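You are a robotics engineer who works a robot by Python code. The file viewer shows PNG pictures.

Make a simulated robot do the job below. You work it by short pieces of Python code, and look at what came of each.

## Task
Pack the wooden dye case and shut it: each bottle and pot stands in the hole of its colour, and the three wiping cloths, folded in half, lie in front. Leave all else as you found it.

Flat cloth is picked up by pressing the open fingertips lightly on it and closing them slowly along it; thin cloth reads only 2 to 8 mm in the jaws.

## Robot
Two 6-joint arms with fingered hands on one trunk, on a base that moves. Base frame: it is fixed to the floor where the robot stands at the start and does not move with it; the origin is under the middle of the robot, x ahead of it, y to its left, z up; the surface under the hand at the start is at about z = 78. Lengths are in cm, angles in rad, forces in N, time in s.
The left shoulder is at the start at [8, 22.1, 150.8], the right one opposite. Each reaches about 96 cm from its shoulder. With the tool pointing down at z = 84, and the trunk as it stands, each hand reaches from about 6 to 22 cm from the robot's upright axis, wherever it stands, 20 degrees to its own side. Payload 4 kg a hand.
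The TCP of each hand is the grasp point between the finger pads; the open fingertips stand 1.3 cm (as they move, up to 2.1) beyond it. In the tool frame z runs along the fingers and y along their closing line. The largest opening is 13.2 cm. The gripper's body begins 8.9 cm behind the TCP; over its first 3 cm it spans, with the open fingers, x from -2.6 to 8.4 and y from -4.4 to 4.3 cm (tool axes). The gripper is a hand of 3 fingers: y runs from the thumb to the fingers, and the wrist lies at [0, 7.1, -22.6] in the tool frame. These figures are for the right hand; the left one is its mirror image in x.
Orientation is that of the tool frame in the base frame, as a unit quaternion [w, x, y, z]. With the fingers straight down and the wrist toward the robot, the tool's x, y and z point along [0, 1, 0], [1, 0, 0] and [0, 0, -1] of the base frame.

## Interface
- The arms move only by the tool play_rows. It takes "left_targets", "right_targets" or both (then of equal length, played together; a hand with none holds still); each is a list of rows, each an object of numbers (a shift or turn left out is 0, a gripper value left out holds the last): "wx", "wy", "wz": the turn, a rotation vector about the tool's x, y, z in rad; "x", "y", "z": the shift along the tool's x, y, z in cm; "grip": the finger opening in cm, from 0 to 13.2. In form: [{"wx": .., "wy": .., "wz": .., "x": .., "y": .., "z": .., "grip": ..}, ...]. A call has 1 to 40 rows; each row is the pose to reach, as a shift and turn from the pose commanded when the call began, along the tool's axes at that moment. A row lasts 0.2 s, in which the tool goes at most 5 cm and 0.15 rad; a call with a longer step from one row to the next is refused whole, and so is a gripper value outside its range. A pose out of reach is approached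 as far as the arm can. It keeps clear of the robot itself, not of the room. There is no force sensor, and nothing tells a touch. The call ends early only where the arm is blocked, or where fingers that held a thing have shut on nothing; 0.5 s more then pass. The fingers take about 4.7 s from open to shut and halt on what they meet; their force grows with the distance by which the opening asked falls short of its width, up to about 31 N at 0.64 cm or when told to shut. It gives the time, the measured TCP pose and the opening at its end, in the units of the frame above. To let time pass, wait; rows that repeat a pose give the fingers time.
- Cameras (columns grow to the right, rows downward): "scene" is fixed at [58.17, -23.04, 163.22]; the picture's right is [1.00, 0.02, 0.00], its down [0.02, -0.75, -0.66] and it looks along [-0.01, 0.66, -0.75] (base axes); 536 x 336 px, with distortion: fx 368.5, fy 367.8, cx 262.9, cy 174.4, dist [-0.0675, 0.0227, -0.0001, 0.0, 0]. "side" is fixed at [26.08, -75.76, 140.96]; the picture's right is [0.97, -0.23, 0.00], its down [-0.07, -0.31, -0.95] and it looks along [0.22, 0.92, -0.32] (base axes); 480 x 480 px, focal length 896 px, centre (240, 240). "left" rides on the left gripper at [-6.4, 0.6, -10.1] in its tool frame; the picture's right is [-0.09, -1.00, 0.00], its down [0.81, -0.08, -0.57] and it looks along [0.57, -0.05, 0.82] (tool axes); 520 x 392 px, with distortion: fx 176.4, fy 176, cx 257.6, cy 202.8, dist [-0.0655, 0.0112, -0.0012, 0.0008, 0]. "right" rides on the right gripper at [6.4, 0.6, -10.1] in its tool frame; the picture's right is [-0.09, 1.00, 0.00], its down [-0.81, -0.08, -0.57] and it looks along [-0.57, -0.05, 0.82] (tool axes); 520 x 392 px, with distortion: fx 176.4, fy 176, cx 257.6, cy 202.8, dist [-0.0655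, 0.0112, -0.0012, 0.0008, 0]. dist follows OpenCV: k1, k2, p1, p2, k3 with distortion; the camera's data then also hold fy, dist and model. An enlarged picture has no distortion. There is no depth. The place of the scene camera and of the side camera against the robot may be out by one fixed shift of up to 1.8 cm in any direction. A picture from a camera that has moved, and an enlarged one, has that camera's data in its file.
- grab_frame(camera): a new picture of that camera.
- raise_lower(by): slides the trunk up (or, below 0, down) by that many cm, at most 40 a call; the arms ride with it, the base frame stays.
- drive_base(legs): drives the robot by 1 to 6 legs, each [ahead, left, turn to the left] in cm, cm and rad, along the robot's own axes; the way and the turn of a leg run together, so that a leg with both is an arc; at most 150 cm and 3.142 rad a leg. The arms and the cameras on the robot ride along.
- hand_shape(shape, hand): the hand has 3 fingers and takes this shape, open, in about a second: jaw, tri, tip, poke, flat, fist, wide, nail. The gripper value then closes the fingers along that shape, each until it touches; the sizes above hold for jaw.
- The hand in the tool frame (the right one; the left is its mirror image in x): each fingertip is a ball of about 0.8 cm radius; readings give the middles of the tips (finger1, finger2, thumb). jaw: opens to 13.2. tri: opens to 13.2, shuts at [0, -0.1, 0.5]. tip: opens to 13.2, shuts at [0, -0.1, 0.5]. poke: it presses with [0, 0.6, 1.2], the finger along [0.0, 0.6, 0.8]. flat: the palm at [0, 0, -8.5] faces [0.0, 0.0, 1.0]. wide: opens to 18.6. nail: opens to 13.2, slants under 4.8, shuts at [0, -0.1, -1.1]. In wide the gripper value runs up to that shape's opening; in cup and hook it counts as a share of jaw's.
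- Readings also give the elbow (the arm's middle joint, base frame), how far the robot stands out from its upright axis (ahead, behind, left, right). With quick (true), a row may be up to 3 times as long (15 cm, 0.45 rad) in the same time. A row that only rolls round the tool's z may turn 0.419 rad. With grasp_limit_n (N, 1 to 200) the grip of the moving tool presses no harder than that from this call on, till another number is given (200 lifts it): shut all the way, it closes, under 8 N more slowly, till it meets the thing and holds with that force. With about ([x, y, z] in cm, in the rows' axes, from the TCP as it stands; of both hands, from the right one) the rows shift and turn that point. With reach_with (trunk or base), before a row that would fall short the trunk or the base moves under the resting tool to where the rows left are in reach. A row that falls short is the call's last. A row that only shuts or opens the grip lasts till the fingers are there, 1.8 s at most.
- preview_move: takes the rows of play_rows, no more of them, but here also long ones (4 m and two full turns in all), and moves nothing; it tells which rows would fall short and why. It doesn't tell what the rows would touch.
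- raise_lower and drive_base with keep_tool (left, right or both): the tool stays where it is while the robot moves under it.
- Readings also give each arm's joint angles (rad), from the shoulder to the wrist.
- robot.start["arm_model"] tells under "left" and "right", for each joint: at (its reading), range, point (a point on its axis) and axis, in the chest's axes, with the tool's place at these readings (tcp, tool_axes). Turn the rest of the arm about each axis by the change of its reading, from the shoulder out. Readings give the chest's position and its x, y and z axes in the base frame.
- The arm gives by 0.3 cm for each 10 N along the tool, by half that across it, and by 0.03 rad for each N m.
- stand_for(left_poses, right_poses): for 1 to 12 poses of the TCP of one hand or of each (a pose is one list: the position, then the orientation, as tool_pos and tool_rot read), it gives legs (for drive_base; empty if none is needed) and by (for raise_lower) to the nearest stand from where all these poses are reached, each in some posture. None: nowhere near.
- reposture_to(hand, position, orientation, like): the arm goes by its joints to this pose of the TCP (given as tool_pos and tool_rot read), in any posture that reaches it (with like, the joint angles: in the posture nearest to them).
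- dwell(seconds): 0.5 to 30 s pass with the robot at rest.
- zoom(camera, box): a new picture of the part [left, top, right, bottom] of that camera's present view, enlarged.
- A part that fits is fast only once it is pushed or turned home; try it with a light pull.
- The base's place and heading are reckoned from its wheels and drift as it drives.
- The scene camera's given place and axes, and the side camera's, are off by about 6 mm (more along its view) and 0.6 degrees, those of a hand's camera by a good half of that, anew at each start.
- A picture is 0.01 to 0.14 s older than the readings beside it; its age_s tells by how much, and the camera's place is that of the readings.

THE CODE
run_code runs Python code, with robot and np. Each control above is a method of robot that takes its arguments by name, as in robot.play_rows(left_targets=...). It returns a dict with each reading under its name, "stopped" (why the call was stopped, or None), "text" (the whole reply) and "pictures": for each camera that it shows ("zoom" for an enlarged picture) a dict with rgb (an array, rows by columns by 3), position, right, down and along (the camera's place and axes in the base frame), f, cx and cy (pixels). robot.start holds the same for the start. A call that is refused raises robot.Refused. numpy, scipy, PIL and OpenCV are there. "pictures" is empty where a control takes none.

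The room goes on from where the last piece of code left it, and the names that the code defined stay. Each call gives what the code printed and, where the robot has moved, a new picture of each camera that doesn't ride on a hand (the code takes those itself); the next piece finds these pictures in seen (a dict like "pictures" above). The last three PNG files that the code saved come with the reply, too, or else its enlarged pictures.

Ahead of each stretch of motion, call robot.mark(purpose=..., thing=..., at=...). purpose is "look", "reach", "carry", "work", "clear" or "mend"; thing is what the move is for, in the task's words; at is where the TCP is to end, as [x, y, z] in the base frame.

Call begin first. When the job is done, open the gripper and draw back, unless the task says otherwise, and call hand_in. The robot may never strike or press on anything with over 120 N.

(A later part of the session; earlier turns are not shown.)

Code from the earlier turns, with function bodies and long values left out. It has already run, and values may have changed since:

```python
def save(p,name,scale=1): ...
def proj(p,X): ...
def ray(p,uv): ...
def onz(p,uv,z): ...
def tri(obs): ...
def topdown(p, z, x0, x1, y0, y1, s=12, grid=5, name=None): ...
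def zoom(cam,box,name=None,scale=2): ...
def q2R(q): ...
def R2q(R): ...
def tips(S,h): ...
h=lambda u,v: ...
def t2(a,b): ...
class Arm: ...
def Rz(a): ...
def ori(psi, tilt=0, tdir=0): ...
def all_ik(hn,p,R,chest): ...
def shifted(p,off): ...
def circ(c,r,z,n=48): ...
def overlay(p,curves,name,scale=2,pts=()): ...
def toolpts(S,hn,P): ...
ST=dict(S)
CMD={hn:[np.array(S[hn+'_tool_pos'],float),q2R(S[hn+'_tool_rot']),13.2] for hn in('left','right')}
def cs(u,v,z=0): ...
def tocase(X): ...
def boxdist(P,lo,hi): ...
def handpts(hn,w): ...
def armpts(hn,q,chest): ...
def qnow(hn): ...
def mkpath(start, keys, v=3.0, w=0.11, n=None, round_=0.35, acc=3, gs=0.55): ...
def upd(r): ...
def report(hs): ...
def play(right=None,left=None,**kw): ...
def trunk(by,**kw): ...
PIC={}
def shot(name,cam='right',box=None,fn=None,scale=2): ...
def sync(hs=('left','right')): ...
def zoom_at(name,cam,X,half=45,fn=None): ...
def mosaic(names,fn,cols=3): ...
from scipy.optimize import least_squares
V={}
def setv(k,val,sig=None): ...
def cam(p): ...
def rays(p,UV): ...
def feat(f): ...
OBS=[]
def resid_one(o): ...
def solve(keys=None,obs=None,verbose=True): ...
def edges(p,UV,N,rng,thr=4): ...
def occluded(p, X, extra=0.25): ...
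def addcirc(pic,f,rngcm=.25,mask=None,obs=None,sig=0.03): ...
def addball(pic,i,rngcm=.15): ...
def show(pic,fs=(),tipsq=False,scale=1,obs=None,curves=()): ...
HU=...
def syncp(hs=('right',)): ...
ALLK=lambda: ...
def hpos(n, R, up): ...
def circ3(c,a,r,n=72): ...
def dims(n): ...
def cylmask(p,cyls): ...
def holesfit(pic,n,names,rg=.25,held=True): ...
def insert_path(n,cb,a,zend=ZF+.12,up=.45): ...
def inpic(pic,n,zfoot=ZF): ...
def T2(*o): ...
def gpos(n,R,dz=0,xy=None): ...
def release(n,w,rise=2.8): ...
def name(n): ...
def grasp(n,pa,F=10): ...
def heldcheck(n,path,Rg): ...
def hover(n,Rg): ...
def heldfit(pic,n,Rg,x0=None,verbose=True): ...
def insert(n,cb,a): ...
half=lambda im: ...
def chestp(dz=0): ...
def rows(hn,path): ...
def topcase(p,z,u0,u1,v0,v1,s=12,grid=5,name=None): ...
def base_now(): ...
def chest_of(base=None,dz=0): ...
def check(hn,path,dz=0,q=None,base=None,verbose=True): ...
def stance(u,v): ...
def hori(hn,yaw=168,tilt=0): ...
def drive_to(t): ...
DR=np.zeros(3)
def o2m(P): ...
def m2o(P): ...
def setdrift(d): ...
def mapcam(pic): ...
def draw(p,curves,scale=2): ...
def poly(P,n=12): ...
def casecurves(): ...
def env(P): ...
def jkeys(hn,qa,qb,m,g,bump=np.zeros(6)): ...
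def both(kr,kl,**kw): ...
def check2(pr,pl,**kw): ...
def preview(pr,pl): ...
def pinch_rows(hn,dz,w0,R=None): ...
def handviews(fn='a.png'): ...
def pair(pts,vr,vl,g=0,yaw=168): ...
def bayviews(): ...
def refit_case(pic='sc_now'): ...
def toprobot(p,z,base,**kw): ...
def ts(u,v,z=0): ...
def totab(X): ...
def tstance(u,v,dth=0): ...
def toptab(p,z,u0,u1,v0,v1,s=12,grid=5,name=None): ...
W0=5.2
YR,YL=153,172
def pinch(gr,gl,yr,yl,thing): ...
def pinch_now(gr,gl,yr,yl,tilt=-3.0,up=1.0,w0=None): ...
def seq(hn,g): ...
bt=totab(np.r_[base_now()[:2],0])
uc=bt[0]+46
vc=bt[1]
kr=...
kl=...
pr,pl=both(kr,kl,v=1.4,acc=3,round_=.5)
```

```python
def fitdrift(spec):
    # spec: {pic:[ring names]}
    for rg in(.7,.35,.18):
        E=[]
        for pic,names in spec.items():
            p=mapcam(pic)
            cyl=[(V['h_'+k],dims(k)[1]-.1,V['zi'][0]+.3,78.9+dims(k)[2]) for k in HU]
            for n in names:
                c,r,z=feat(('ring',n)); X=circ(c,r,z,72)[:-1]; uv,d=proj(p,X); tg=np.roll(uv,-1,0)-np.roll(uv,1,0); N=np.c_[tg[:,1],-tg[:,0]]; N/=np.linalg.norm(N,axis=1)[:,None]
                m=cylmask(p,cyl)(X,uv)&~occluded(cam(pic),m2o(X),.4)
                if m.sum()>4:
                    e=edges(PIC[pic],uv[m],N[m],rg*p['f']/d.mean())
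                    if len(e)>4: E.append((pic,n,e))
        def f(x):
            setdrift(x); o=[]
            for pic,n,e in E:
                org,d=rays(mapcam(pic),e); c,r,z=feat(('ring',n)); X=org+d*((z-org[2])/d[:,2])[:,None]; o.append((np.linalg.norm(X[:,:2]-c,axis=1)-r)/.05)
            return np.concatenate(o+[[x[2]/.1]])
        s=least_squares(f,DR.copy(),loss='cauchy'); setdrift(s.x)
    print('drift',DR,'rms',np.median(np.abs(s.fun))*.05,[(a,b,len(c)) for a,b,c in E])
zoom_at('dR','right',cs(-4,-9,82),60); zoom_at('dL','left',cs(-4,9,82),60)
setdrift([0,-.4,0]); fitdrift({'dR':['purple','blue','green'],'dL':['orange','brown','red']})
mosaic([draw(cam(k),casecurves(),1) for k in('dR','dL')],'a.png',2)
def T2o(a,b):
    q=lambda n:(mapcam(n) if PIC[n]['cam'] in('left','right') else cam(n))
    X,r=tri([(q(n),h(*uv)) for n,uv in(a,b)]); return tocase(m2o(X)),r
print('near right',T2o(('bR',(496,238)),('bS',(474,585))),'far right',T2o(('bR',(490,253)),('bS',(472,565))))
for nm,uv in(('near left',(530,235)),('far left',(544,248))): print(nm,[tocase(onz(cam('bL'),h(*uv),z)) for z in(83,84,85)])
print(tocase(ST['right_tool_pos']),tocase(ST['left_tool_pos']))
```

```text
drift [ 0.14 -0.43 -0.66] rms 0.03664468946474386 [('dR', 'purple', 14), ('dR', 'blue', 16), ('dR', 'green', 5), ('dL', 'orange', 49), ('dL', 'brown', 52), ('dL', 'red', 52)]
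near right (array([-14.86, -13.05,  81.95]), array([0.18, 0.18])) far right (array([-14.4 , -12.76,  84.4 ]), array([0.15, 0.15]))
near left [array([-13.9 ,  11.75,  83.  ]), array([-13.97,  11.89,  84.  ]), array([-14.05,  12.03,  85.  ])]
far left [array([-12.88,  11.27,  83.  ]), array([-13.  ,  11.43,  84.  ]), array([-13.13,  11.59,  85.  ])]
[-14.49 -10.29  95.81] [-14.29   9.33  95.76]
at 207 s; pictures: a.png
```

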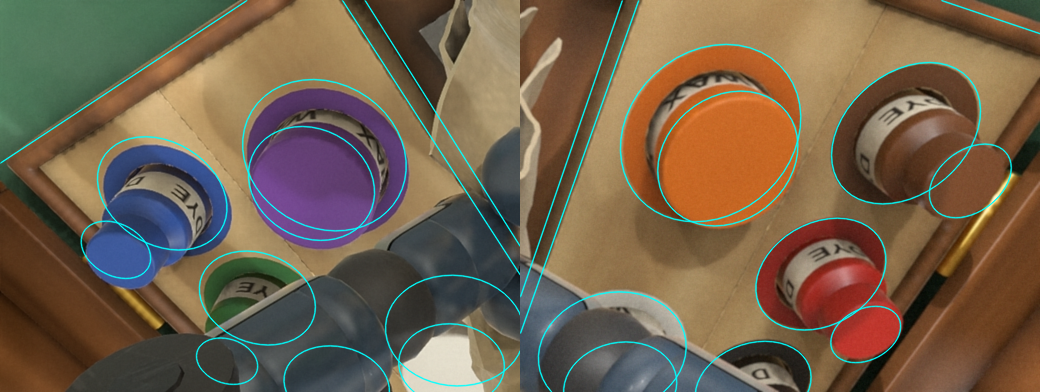

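```python
zoom_at('dR2','right',cs(-3,9,82),45)
setdrift([0.1,-.75,0]); fitdrift({'dR':['purple','blue','green'],'dR2':['orange','brown','red']})
def ringobs(pic,names,rg):
    p=mapcam(pic); cyl=[(V['h_'+k],dims(k)[1]-.1,V['zi'][0]+.3,78.9+dims(k)[2]) for k in HU]; E=[]
    for n in names:
        c,r,z=feat(('ring',n)); X=circ(c,r,z,72)[:-1]; uv,d=proj(p,X); tg=np.roll(uv,-1,0)-np.roll(uv,1,0); N=np.c_[tg[:,1],-tg[:,0]]; N/=np.linalg.norm(N,axis=1)[:,None]
        m=cylmask(p,cyl)(X,uv)&~occluded(cam(pic),m2o(X),.4)
        if m.sum()>4:
            e=edges(PIC[pic],uv[m],N[m],rg*p['f']/d.mean())
            if len(e)>4: E.append((pic,n,e))
    return E
for rg in(.45,.2):
    E=ringobs('dL',['orange','brown','red'],rg)
    def f(x):
        V['left_t']=x[:3]; V['left_r']=x[3:]; o=[]
        for pic,n,e in E:
            org,d=rays(mapcam(pic),e); c,r,z=feat(('ring',n)); X=org+d*((z-org[2])/d[:,2])[:,None]; o.append((np.linalg.norm(X[:,:2]-c,axis=1)-r)/.15)
        return np.concatenate(o+[resid_one(k) for k in OBS if k['pic']=='gL_tips']+[x[:3]/.35,x[3:]/.007])
    s=least_squares(f,np.r_[V['left_t'],V['left_r']],loss='soft_l1'); f(s.x)
print(V['left_t'],V['left_r']*57.3)
mosaic([draw(cam(k),casecurves(),1) for k in('dR','dR2','dL')],'a.png',3)
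print('near right',T2o(('bR',(496,238)),('bS',(474,585))),'far right',T2o(('bR',(490,253)),('bS',(472,565))))
for nm,uv in(('near left',(530,235)),('far left',(544,248))): print(nm,[tocase(onz(cam('bL'),h(*uv),z)) for z in(83,84,85)])
print(tocase(ST['right_tool_pos']),tocase(ST['left_tool_pos']))
```

```text
drift [ 0.15 -0.75 -0.84] rms 0.021660785425379636 [('dR', 'purple', 40), ('dR', 'blue', 52), ('dR', 'green', 28), ('dR2', 'orange', 15), ('dR2', 'brown', 34), ('dR2', 'red', 37)]
[ 0.53 -0.31  0.01] [-0.23 -0.45 -0.29]
near right (array([-14.88, -13.22,  82.1 ]), array([0.05, 0.05])) far right (array([-14.42, -12.93,  84.52]), array([0.02, 0.02]))
near left [array([-13.98,  11.7 ,  83.  ]), array([-14.05,  11.83,  84.  ]), array([-14.12,  11.97,  85.  ])]
far left [array([-12.94,  11.23,  83.  ]), array([-13.06,  11.38,  84.  ]), array([-13.18,  11.53,  85.  ])]
[-14.55 -10.56  95.81] [-14.28   9.06  95.76]
at 207 s; pictures: a.png
```

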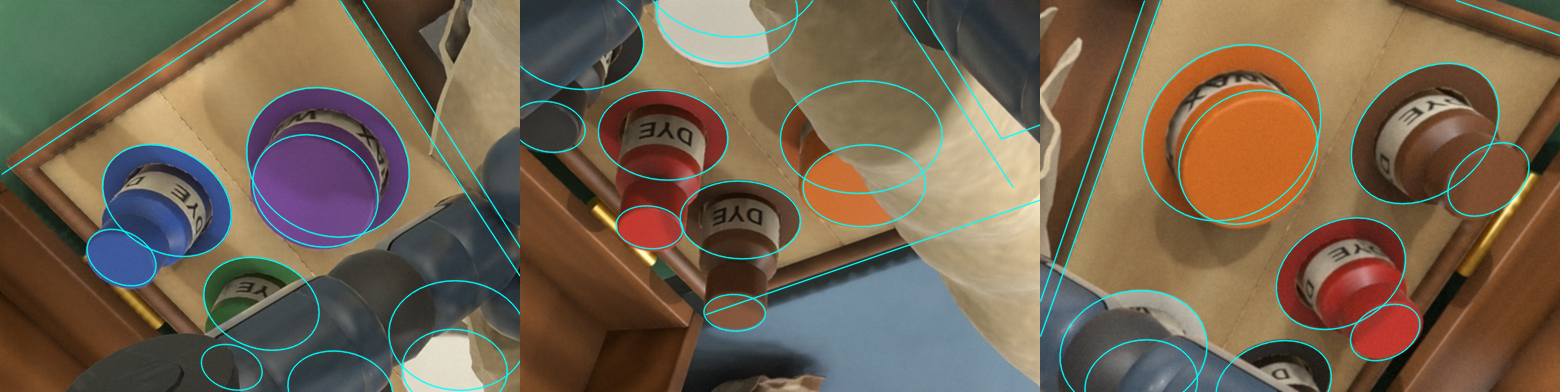

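```python
sync()
def pair(pts,vr,vl,g=0,yr=168,yl=168):
    kr=[(cs(p[0],vr,p[1]),hori('right',yr,p[2]),g)+tuple(p[3:]) for p in pts]; kl=[(cs(p[0],vl,p[1]),hori('left',yl,p[2]),g)+tuple(p[3:]) for p in pts]
    return kr,kl
VR,VL=-9.9,9.85
kr,kl=pair([(-12.8,93.6,0),(-10.0,92.9,0,1.0),(-10.6,90.3,0,.8),(-13.4,87.9,2),(-17,85.0,5),(-19.7,83.2,7),(-20.9,82.5,8)],VR,VL,0,158,168)
pr,pl=both(kr,kl,v=1.15,acc=2,round_=.25); check2(pr,pl)
play(right=pr,left=pl); bayviews()
```

```text
right 22 rows; ikerr 0.01 margin 0.28 (0, 4) dq 0.04 q [-0.6  -0.31  2.11 -0.66 -1.29 -2.13] {'hand-case': (2.7, 20, 0), 'hand-table': (2.9, 21, 0)}
left 22 rows; ikerr 0.01 margin 0.32 (0, 5) dq 0.04 q [-0.57 -0.34  2.13 -0.58 -1.19 -2.28] {'hand-case': (2.6, 21, 6), 'hand-table': (2.9, 21, 6)}
 hands apart 9.8
right pos [20.96  7.92 82.44] err [ 0.   -0.25 -0.06] rot err(deg) [-0.1   0.28  0.05] grip 0.0 q [-0.6  -0.3   2.1  -0.65 -1.29 -2.14] chest z 136.74 t 212.9
left pos [18.14 27.62 82.51] err [-0.06 -0.1   0.01] rot err(deg) [-0.12 -0.06 -0.03] grip 0.6 q [-0.56 -0.35  2.13 -0.58 -1.18 -2.29] chest z 136.74 t 212.9
at 213 s; pictures: scene, side, b.png, a.png
```

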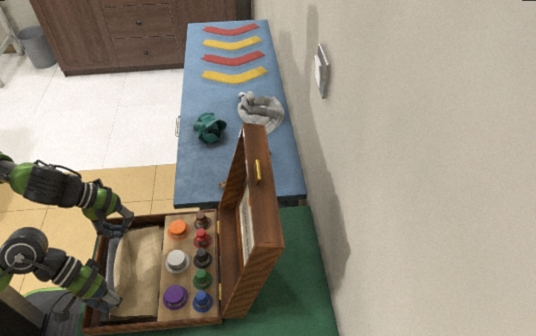

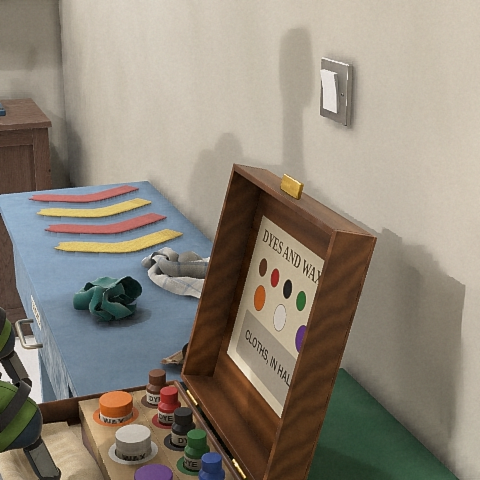

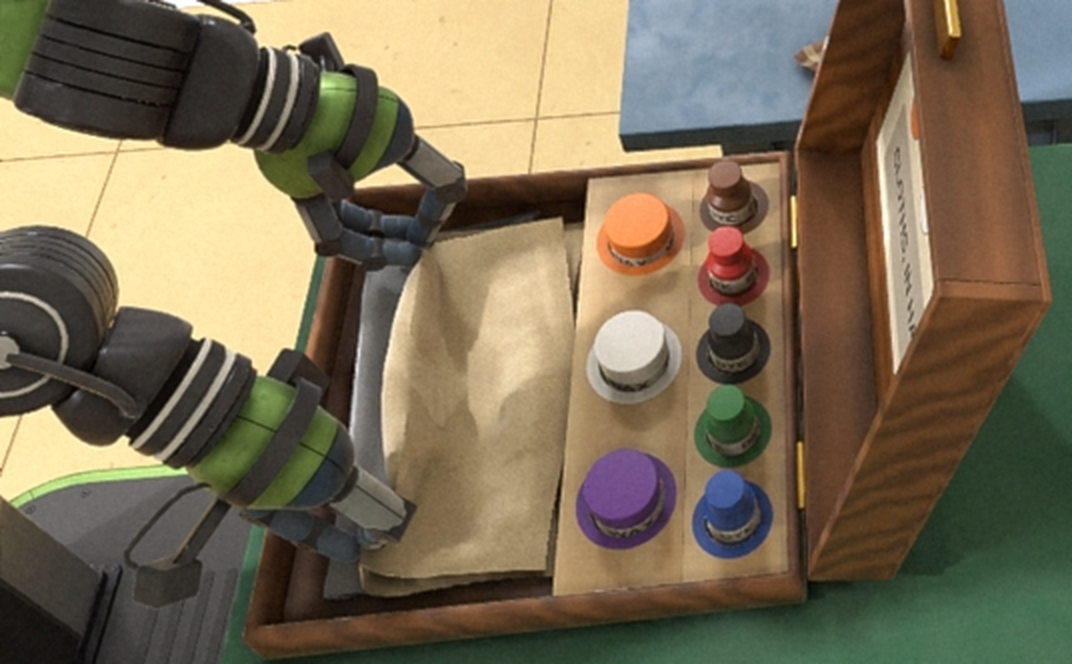

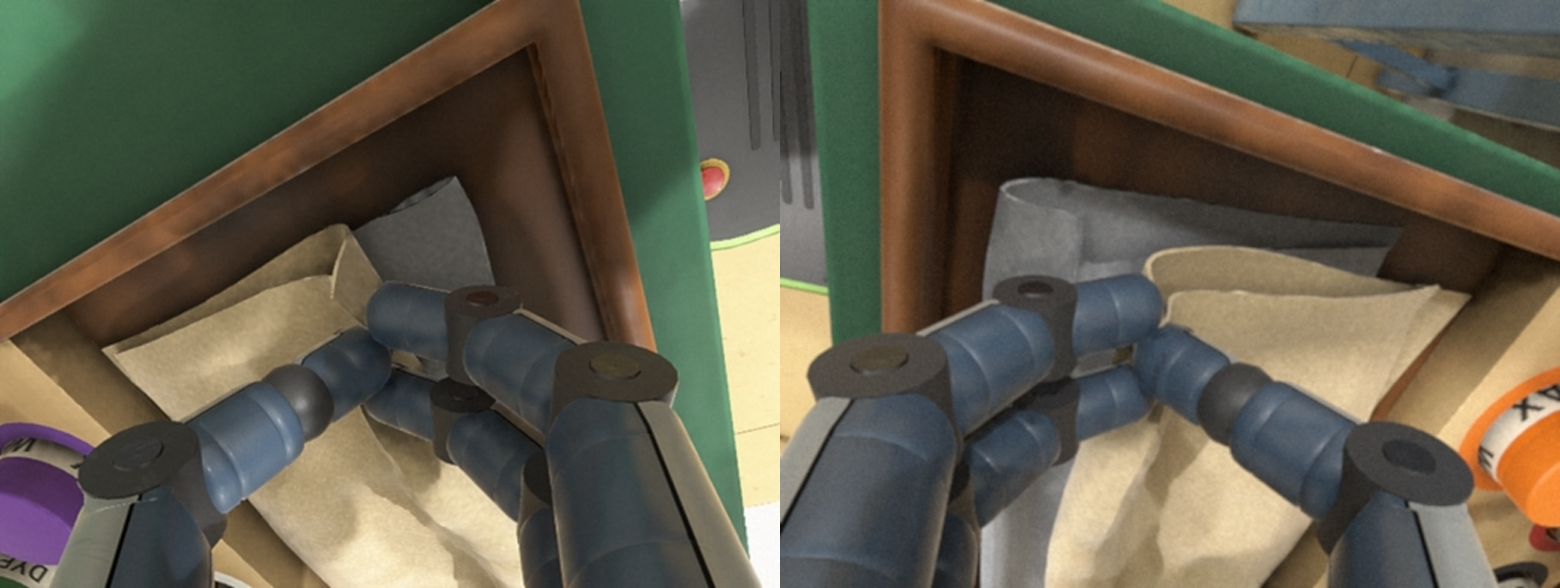

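```python
def letgo(thing,u,z,tl,yr,yl):
    robot.mark(purpose='clear',thing=thing,at=cs(-19,VR,88.5).round(1).tolist())
    kr,kl=pair([(u-.7,z+1.8,tl,.9),(-19,88.8,2)],VR,VL,2.4,yr,yl); kr[-1]=kr[-1][:2]+(4.5,); kl[-1]=kl[-1][:2]+(4.5,)
    CMD['right'][2]=CMD['left'][2]=2.2
    pr,pl=both(kr,kl,v=1.6,acc=2)
    pr=[tuple(CMD['right'])]+pr; pl=[tuple(CMD['left'])]+pl; check2(pr,pl)
    play(right=pr,left=pl); bayviews()
    mosaic([topcase(cam(k) if k!='bS' else s2o(k),79.6,-29,-6,-17,17,s=22,grid=2) for k in('bS','bR','bL')],'c.png',2)
def s2o(k):
    q=cam(k); q['position']=m2o(q['position'])
    for a in('right','down','along'): q[a]=Rz(-DR[2])@q[a]
    return q
letgo('yellow wiping cloth',-20.9,82.5,8,158,168)
```

```text
right 9 rows; ikerr 0.01 margin 0.37 (8, 2) dq 0.05 q [-0.53 -0.16  2.2  -0.54 -1.53 -2.36] {'hand-case': (2.1, 0, 1), 'hand-table': (2.8, 0, 0)}
left 9 rows; ikerr 0.01 margin 0.34 (8, 2) dq 0.06 q [-0.49 -0.2   2.23 -0.45 -1.45 -2.51] {'hand-case': (2.1, 0, 7), 'hand-table': (2.8, 0, 6)}
 hands apart 10.0
right pos [22.84  8.19 88.77] err [ 0.   -0.24 -0.03] rot err(deg) [-0.27  0.1   0.07] grip 4.27 q [-0.53 -0.15  2.19 -0.54 -1.53 -2.37] chest z 136.74 t 215.8
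left pos [20.03 27.9  88.84] err [-0.05 -0.09  0.04] rot err(deg) [ 0.18 -0.16 -0.08] grip 4.51 q [-0.48 -0.2   2.23 -0.45 -1.44 -2.51] chest z 136.74 t 215.8
at 216 s; pictures: scene, side, b.png, a.png, c.png
```

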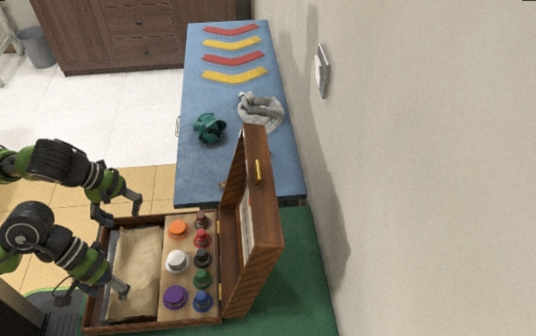

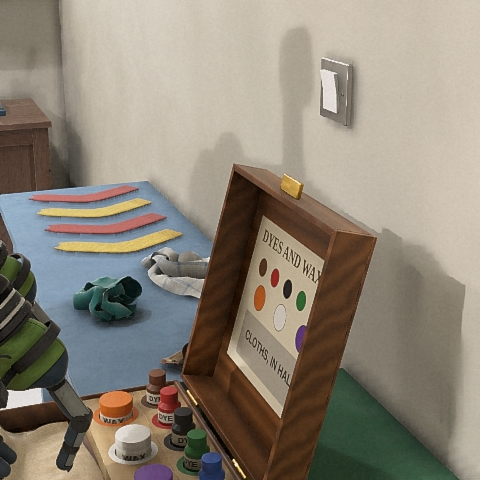

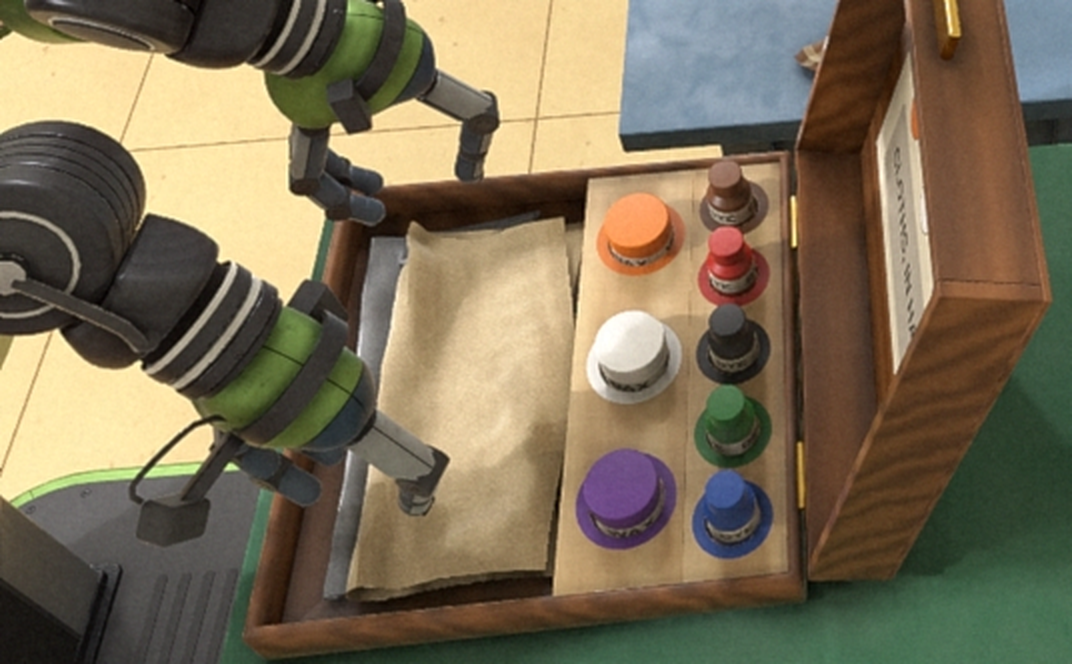

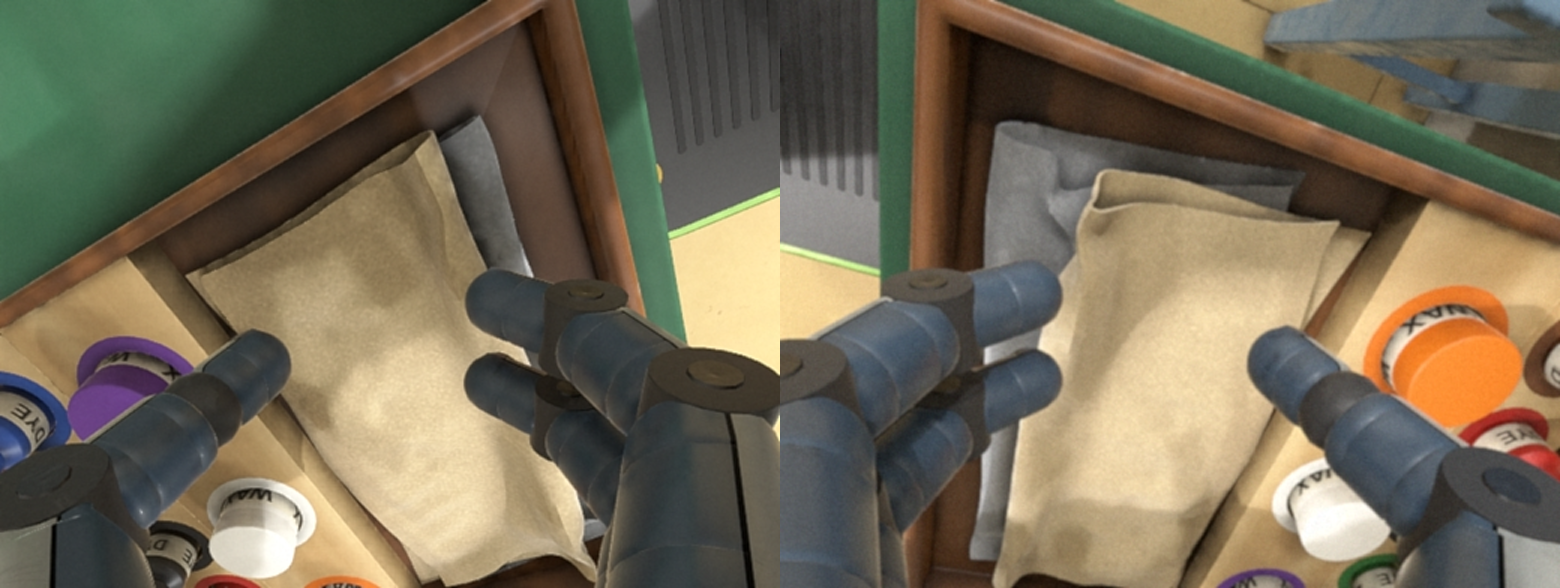

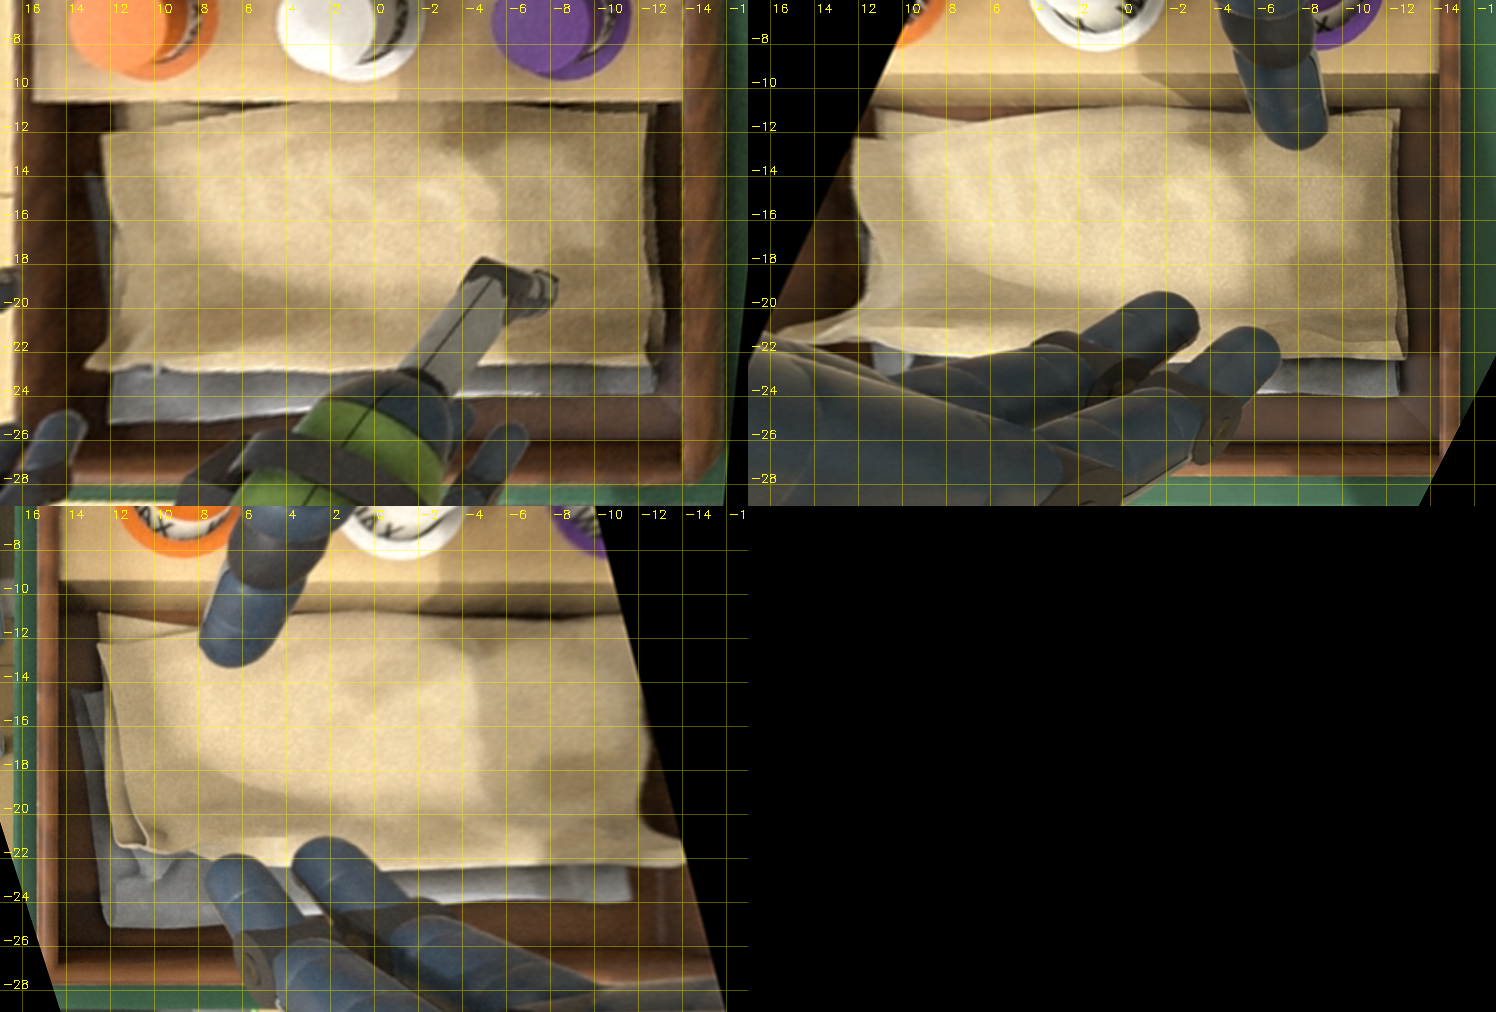

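```python
st=tstance(-62,-39,-8)
for yaw in(158,162): check('right',[(ts(13.8,-68.4,z),hori('right',yaw),5.2) for z in(86,79)],q=[.2,.7,.8,-.2,-1.2,-2.8],base=st,dz=-10)
for yaw in(172,180): check('left',[(ts(13.8,-48.3,z),hori('left',yaw),5.2) for z in(86,79)],q=[-.6,.8,.6,-.5,-1.2,-2.3],base=st,dz=-10)
# base outline against the chair's feet along the straight way
def baseclear(b,pt):
    c=(np.r_[pt,0]-[b[0],b[1],0])@Rz(b[2]); return float(boxdist(c[None,:2],np.array([-17,-12.5]),np.array([12,12.5]))[0]-12)
for pt in[(-34.3,-54.5),(-35.5,-57),(-72.6,-76.7),(-22,-68)]: print(pt,round(min(baseclear(np.array([-61,0,0])*(1-s)+np.array([-62,-39,-8])*s,pt) for s in np.linspace(0,1,20)),1))
```

```text
right 2 rows; ikerr 0.00 margin 0.20 (0, 5) dq 0.19 q [-0.08  0.81  0.81 -0.25 -0.96 -2.75] {'hand-table': (-0.4, 1, 0)}
right 2 rows; ikerr 0.00 margin 0.12 (0, 5) dq 0.19 q [-0.07  0.8   0.82 -0.19 -0.95 -2.84] {'hand-table': (-0.4, 1, 0)}
left 2 rows; ikerr 0.00 margin 0.54 (0, 5) dq 0.21 q [-0.36  0.87  0.69 -0.46 -1.02 -2.37] {'hand-table': (-0.4, 1, 0)}
left 2 rows; ikerr 0.00 margin 0.38 (0, 5) dq 0.20 q [-0.34  0.84  0.74 -0.37 -0.99 -2.54] {'hand-table': (-0.4, 1, 0)}
(-34.3, -54.5) 5.6
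(-35.5, -57) 4.8
(-72.6, -76.7) 14.3
(-22, -68) 21.4
at 216 s; pictures: none, as the robot has not moved
```

```python
robot.mark(purpose='reach',thing='pink wiping cloth',at=ts(13.8,-68.4,79.2).round(1).tolist())
r=drive_to(tstance(-62.3,-39,-8)); sync(); print(totab(np.r_[base_now()[:2],0]))
YR,YL=160,173
kr=[(ts(-3,-62,95),hori('right',156),W0),(ts(13.8,-68.4,96),hori('right',YR),W0)]; kl=[(ts(-2,-42,95),hori('left',174),W0),(ts(13.8,-48.3,96),hori('left',YL),W0)]
pr,pl=both(kr,kl,v=3.4); check2(pr,pl)
if not r['stopped'] and preview(pr,pl):
    play(right=pr,left=pl); trunk(-10)
    shot('yR','right'); shot('yL','left')
    mosaic([toptab(cam(k),78.3,-3,32,-76,-42,s=21,grid=2) for k in('yR','yL')],'b.png',2)
```

```text
base [-15.74 -25.31   0.  ] wanted [-15.59 -26.19  -0.  ] stopped None
left pos [ 25.7  -14.96  88.82] err [-0.01 -0.02  0.02] rot err(deg) [ 0.15 -0.34 -0.17] grip 4.51 q [-0.48 -0.2   2.23 -0.46 -1.44 -2.51] chest z 136.74 t 218.4
right pos [ 25.99 -34.86  88.78] err [-0.04 -0.17 -0.02] rot err(deg) [-0.39  0.09 -0.12] grip 4.27 q [-0.53 -0.15  2.19 -0.54 -1.53 -2.37] chest z 136.74 t 218.4
[-62.33 -38.11   0.  ]
right 15 rows; ikerr 0.00 margin 0.15 (14, 5) dq 0.15 q [-0.06  0.83  0.98 -0.19 -1.14 -2.86] {}
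left 15 rows; ikerr 0.00 margin 0.34 (0, 2) dq 0.17 q [-0.37  0.9   0.84 -0.42 -1.18 -2.46] {}
 hands apart 10.0
every row is in reach
right pos [ 63.75 -45.16  95.97] err [-0.04 -0.13 -0.03] rot err(deg) [ 0.32 -0.03 -0.12] grip 5.02 q [-0.06  0.82  1.   -0.19 -1.15 -2.85] chest z 136.74 t 222.5
left pos [ 61.12 -25.32  96.07] err [ 0.05 -0.21  0.07] rot err(deg) [0.14 0.18 0.17] grip 5.18 q [-0.37  0.89  0.87 -0.42 -1.2  -2.47] chest z 136.74 t 222.5
left pos [ 61.05 -25.28  86.03] err [-0.02 -0.17  0.03] rot err(deg) [0.14 0.18 0.17] grip 5.18 q [-0.37  0.89  0.87 -0.42 -1.2  -2.47] chest z 126.74 t 224.4
right pos [ 63.72 -45.18  86.03] err [-0.07 -0.15  0.03] rot err(deg) [ 0.32 -0.03 -0.12] grip 5.02 q [-0.06  0.82  1.   -0.19 -1.15 -2.85] chest z 126.74 t 224.4
at 224 s; pictures: scene, side, b.png
```

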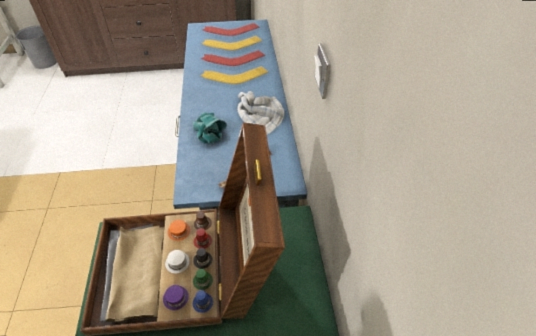

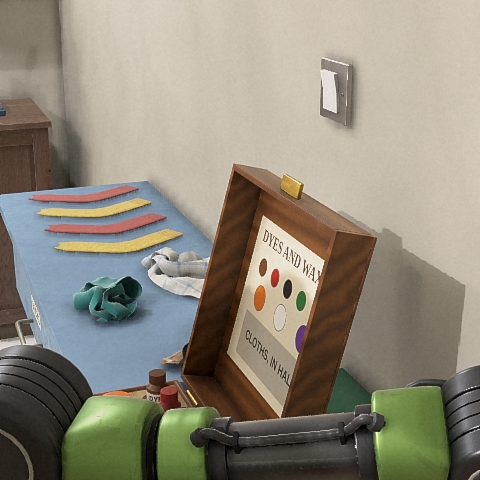

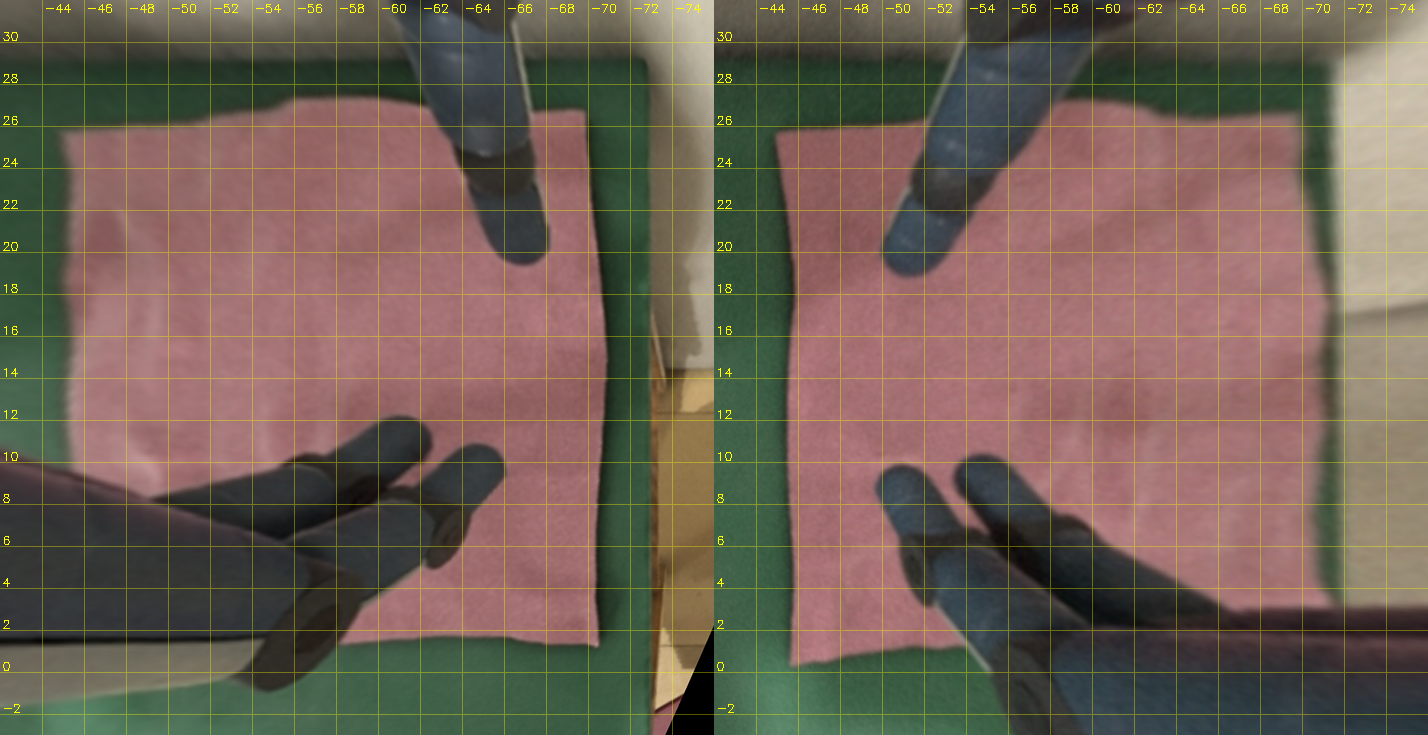

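```python
syncp(('left','right'))
Rs=pinch_now(None,None,YR,YL,tilt=-2.3)
gr,gl=ts(14.05,-68.2,78.98),ts(13.15,-47.75,79.03)
pr,pl=both([(gr+[0,0,1.4],Rs['right'],W0),(gr,None,W0,.45)],[(gl+[0,0,1.4],Rs['left'],W0),(gl,None,W0,.45)],v=2.2,acc=2,round_=.15)
check2(pr,pl)
ws=[W0]+list(np.arange(W0-.4,1.25,-.4))+[0,0]
robot.mark(purpose='work',thing='pink wiping cloth',at=gr.round(1).tolist())
r=play(right=pr+[(gr,Rs['right'],float(w)) for w in ws],left=pl+[(gl,Rs['left'],float(w)) for w in ws],grasp_limit_n=20); print(ST['right_fingertips'],ST['left_fingertips'])
handviews(); mosaic([toptab(cam(k),78.3,-3,32,-76,-42,s=21,grid=2) for k in('wR','wL')],'b.png',2)
```

```text
right 8 rows; ikerr 0.01 margin 0.15 (0, 5) dq 0.09 q [-0.06  0.88  0.68 -0.2  -0.94 -2.81] {'hand-table': (-0.6, 7, 12)}
left 8 rows; ikerr 0.01 margin 0.55 (0, 5) dq 0.06 q [-0.36  0.91  0.63 -0.43 -1.02 -2.39] {'hand-table': (-0.5, 7, 12)}
 hands apart 10.3
STOPPED stopped in row 12 (left hand): the held thing left the tool; the commanded pose is now the measured one time_s: 228.2
left_tool_pos: [60.49, -24.81, 79.66]
left_tool_rot: [0.01, 0.794, -0.607, -0.011]
left_grip_width: 4.18
left_shape: jaw
left_fingertips: [[-1.2, 2.87, 0.49], [1.17, 3.0, 0.53], [-0.08, -3.1, 0.46]]
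left_joint angles: [-0.356, 0.89, 0.0, 0.691, -0.436, -1.052, -2.403]
left_elbow: [22.0, -14.5, 106.1]
right_tool_pos: [64.51, -44.84, 79.52]
right_tool_rot: [-0.003, -0.628, 0.778, 0.008]
right_grip_width: 4.06
right_shape: jaw
right_fingertips: [[1.21, 2.85, 0.55], [-1.21, 2.75, 0.59], [0.01, -2.86, 0.4]]
right_joint angles: [-0.066, 0.873, 0.0, 0.719, -0.211, -0.935, -2.798]
right_
right pos [ 64.51 -44.84  79.52] err [ 0.5  -0.05  0.54] rot err(deg) [ 0.01 -1.4  -0.22] grip 4.06 q [-0.07  0.87  0.72 -0.21 -0.94 -2.8 ] chest z 126.72 t 228.2
left pos [ 60.49 -24.81  79.66] err [ 0.14 -0.16  0.63] rot err(deg) [ 0.46 -0.52  0.17] grip 4.18 q [-0.36  0.89  0.69 -0.44 -1.05 -2.4 ] chest z 126.72 t 228.2
[[1.21, 2.85, 0.55], [-1.21, 2.75, 0.59], [0.01, -2.86, 0.4]] [[-1.2, 2.87, 0.49], [1.17, 3.0, 0.53], [-0.08, -3.1, 0.46]]
at 228 s; pictures: scene, side, a.png, b.png
```

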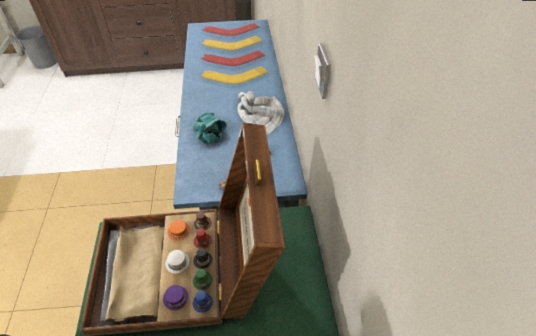

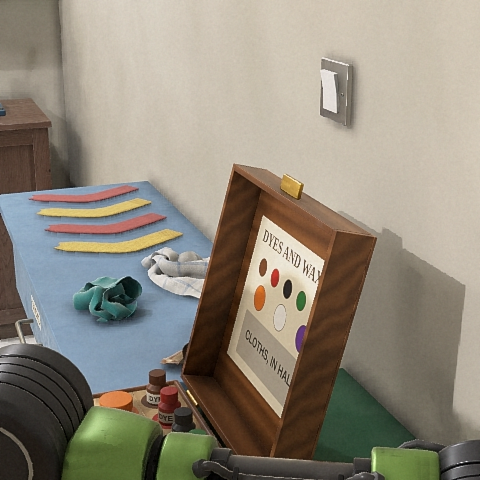

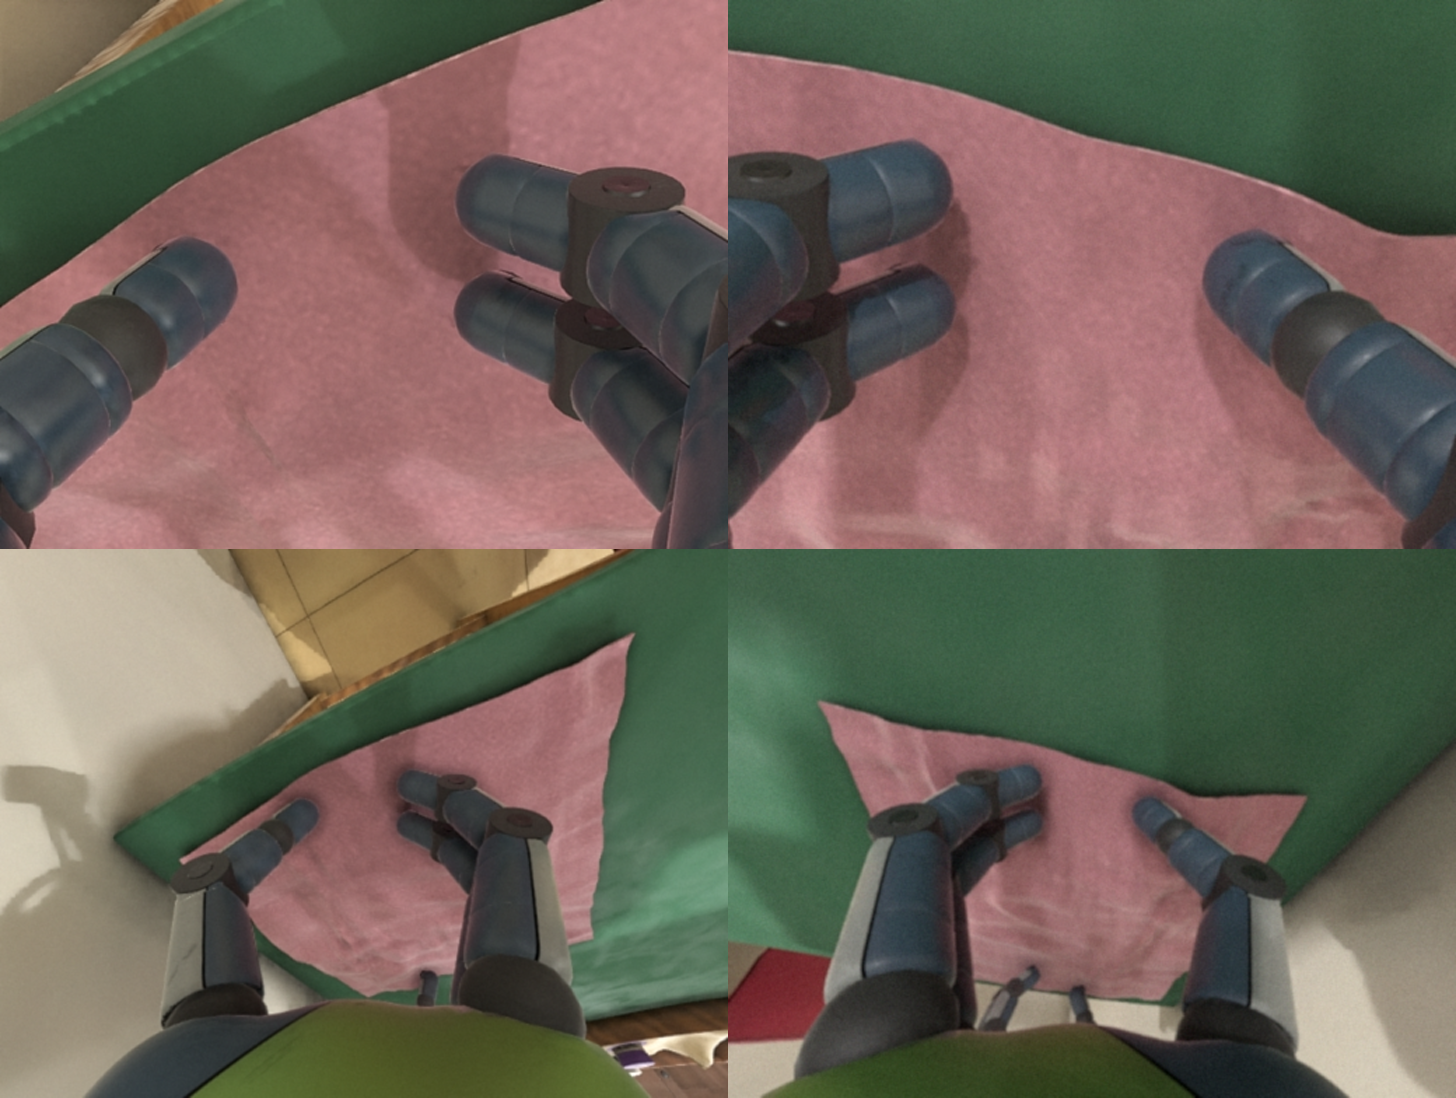

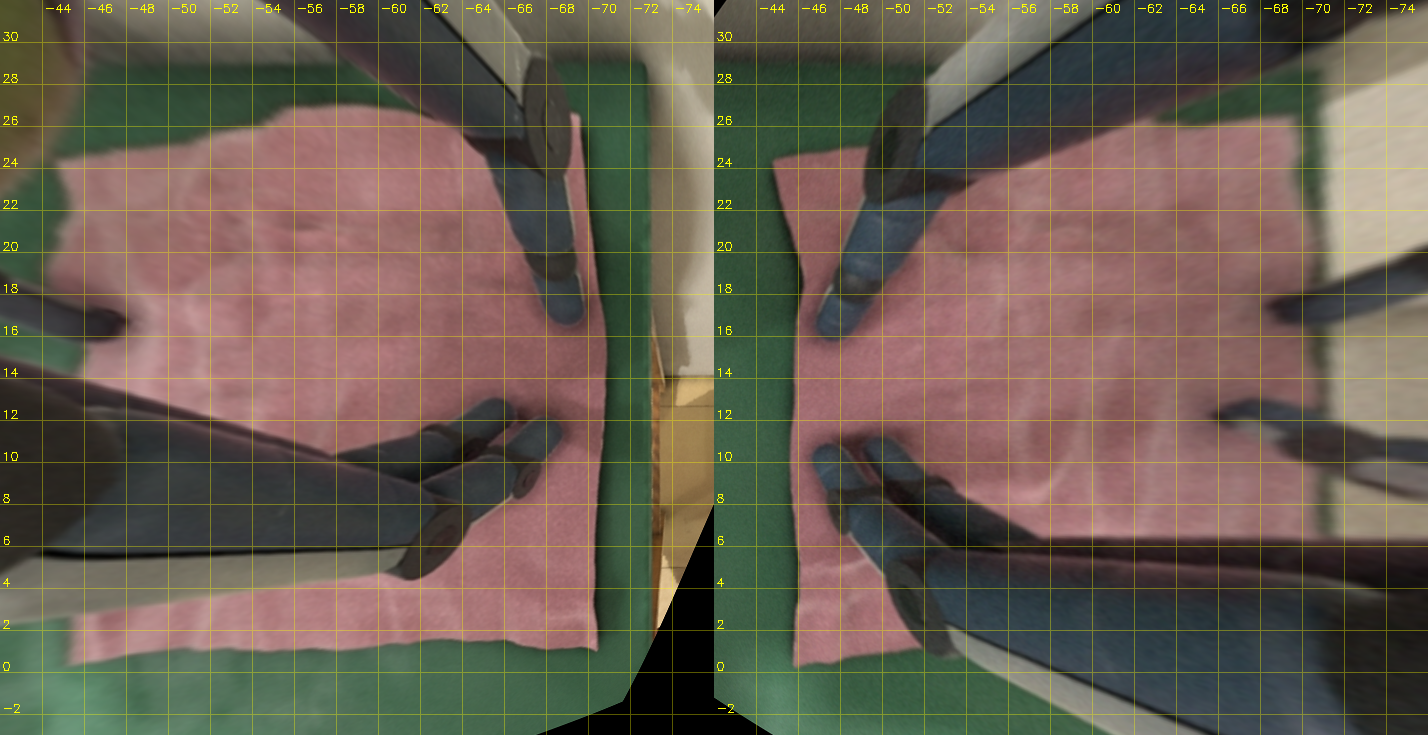

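```python
sync(); Rs=pinch_now(None,None,YR,YL,tilt=-1.8)
gr,gl=ts(13.5,-68.2,79.0),ts(11.8,-47.7,79.08)
def seq(hn,g,w0=4.7):
    c=CMD[hn][0]; R=Rs[hn]
    return [(c+[0,0,.7],R,4.3),(g+[0,0,1.2],R,w0),(g+[0,0,1.0],R,w0),(g+[0,0,.55],R,w0),(g+[0,0,.2],R,w0),(g,R,w0)]+[(g,R,float(w)) for w in list(np.arange(w0-.4,1.25,-.4))+[0,0]]
robot.mark(purpose='mend',thing='pink wiping cloth',at=gr.round(1).tolist())
r=play(right=seq('right',gr),left=seq('left',gl),grasp_limit_n=20); print(ST['right_fingertips'],ST['left_fingertips'])
handviews(); mosaic([toptab(cam(k),78.3,-3,32,-76,-42,s=21,grid=2) for k in('wR','wL')],'b.png',2)
```

```text
right pos [ 63.39 -44.77  79.48] err [-0.07  0.1   0.48] rot err(deg) [ 0.06  0.07 -0.12] grip 0.0 q [-0.07  0.84  0.77 -0.2  -0.98 -2.81] chest z 126.74 t 234.8
left pos [ 58.87 -24.82  79.28] err [-0.14 -0.03  0.2 ] rot err(deg) [-0.22  0.38  0.25] grip 0.94 q [-0.36  0.83  0.8  -0.41 -1.1  -2.42] chest z 126.74 t 234.8
[[1.14, 0.8, 0.59], [-1.19, 0.49, 0.42], [-0.02, -0.32, 0.29]] [[-1.16, 0.99, 0.3], [1.13, 0.68, 0.2], [0.01, -0.3, -0.12]]
at 235 s; pictures: scene, side, a.png, b.png
```

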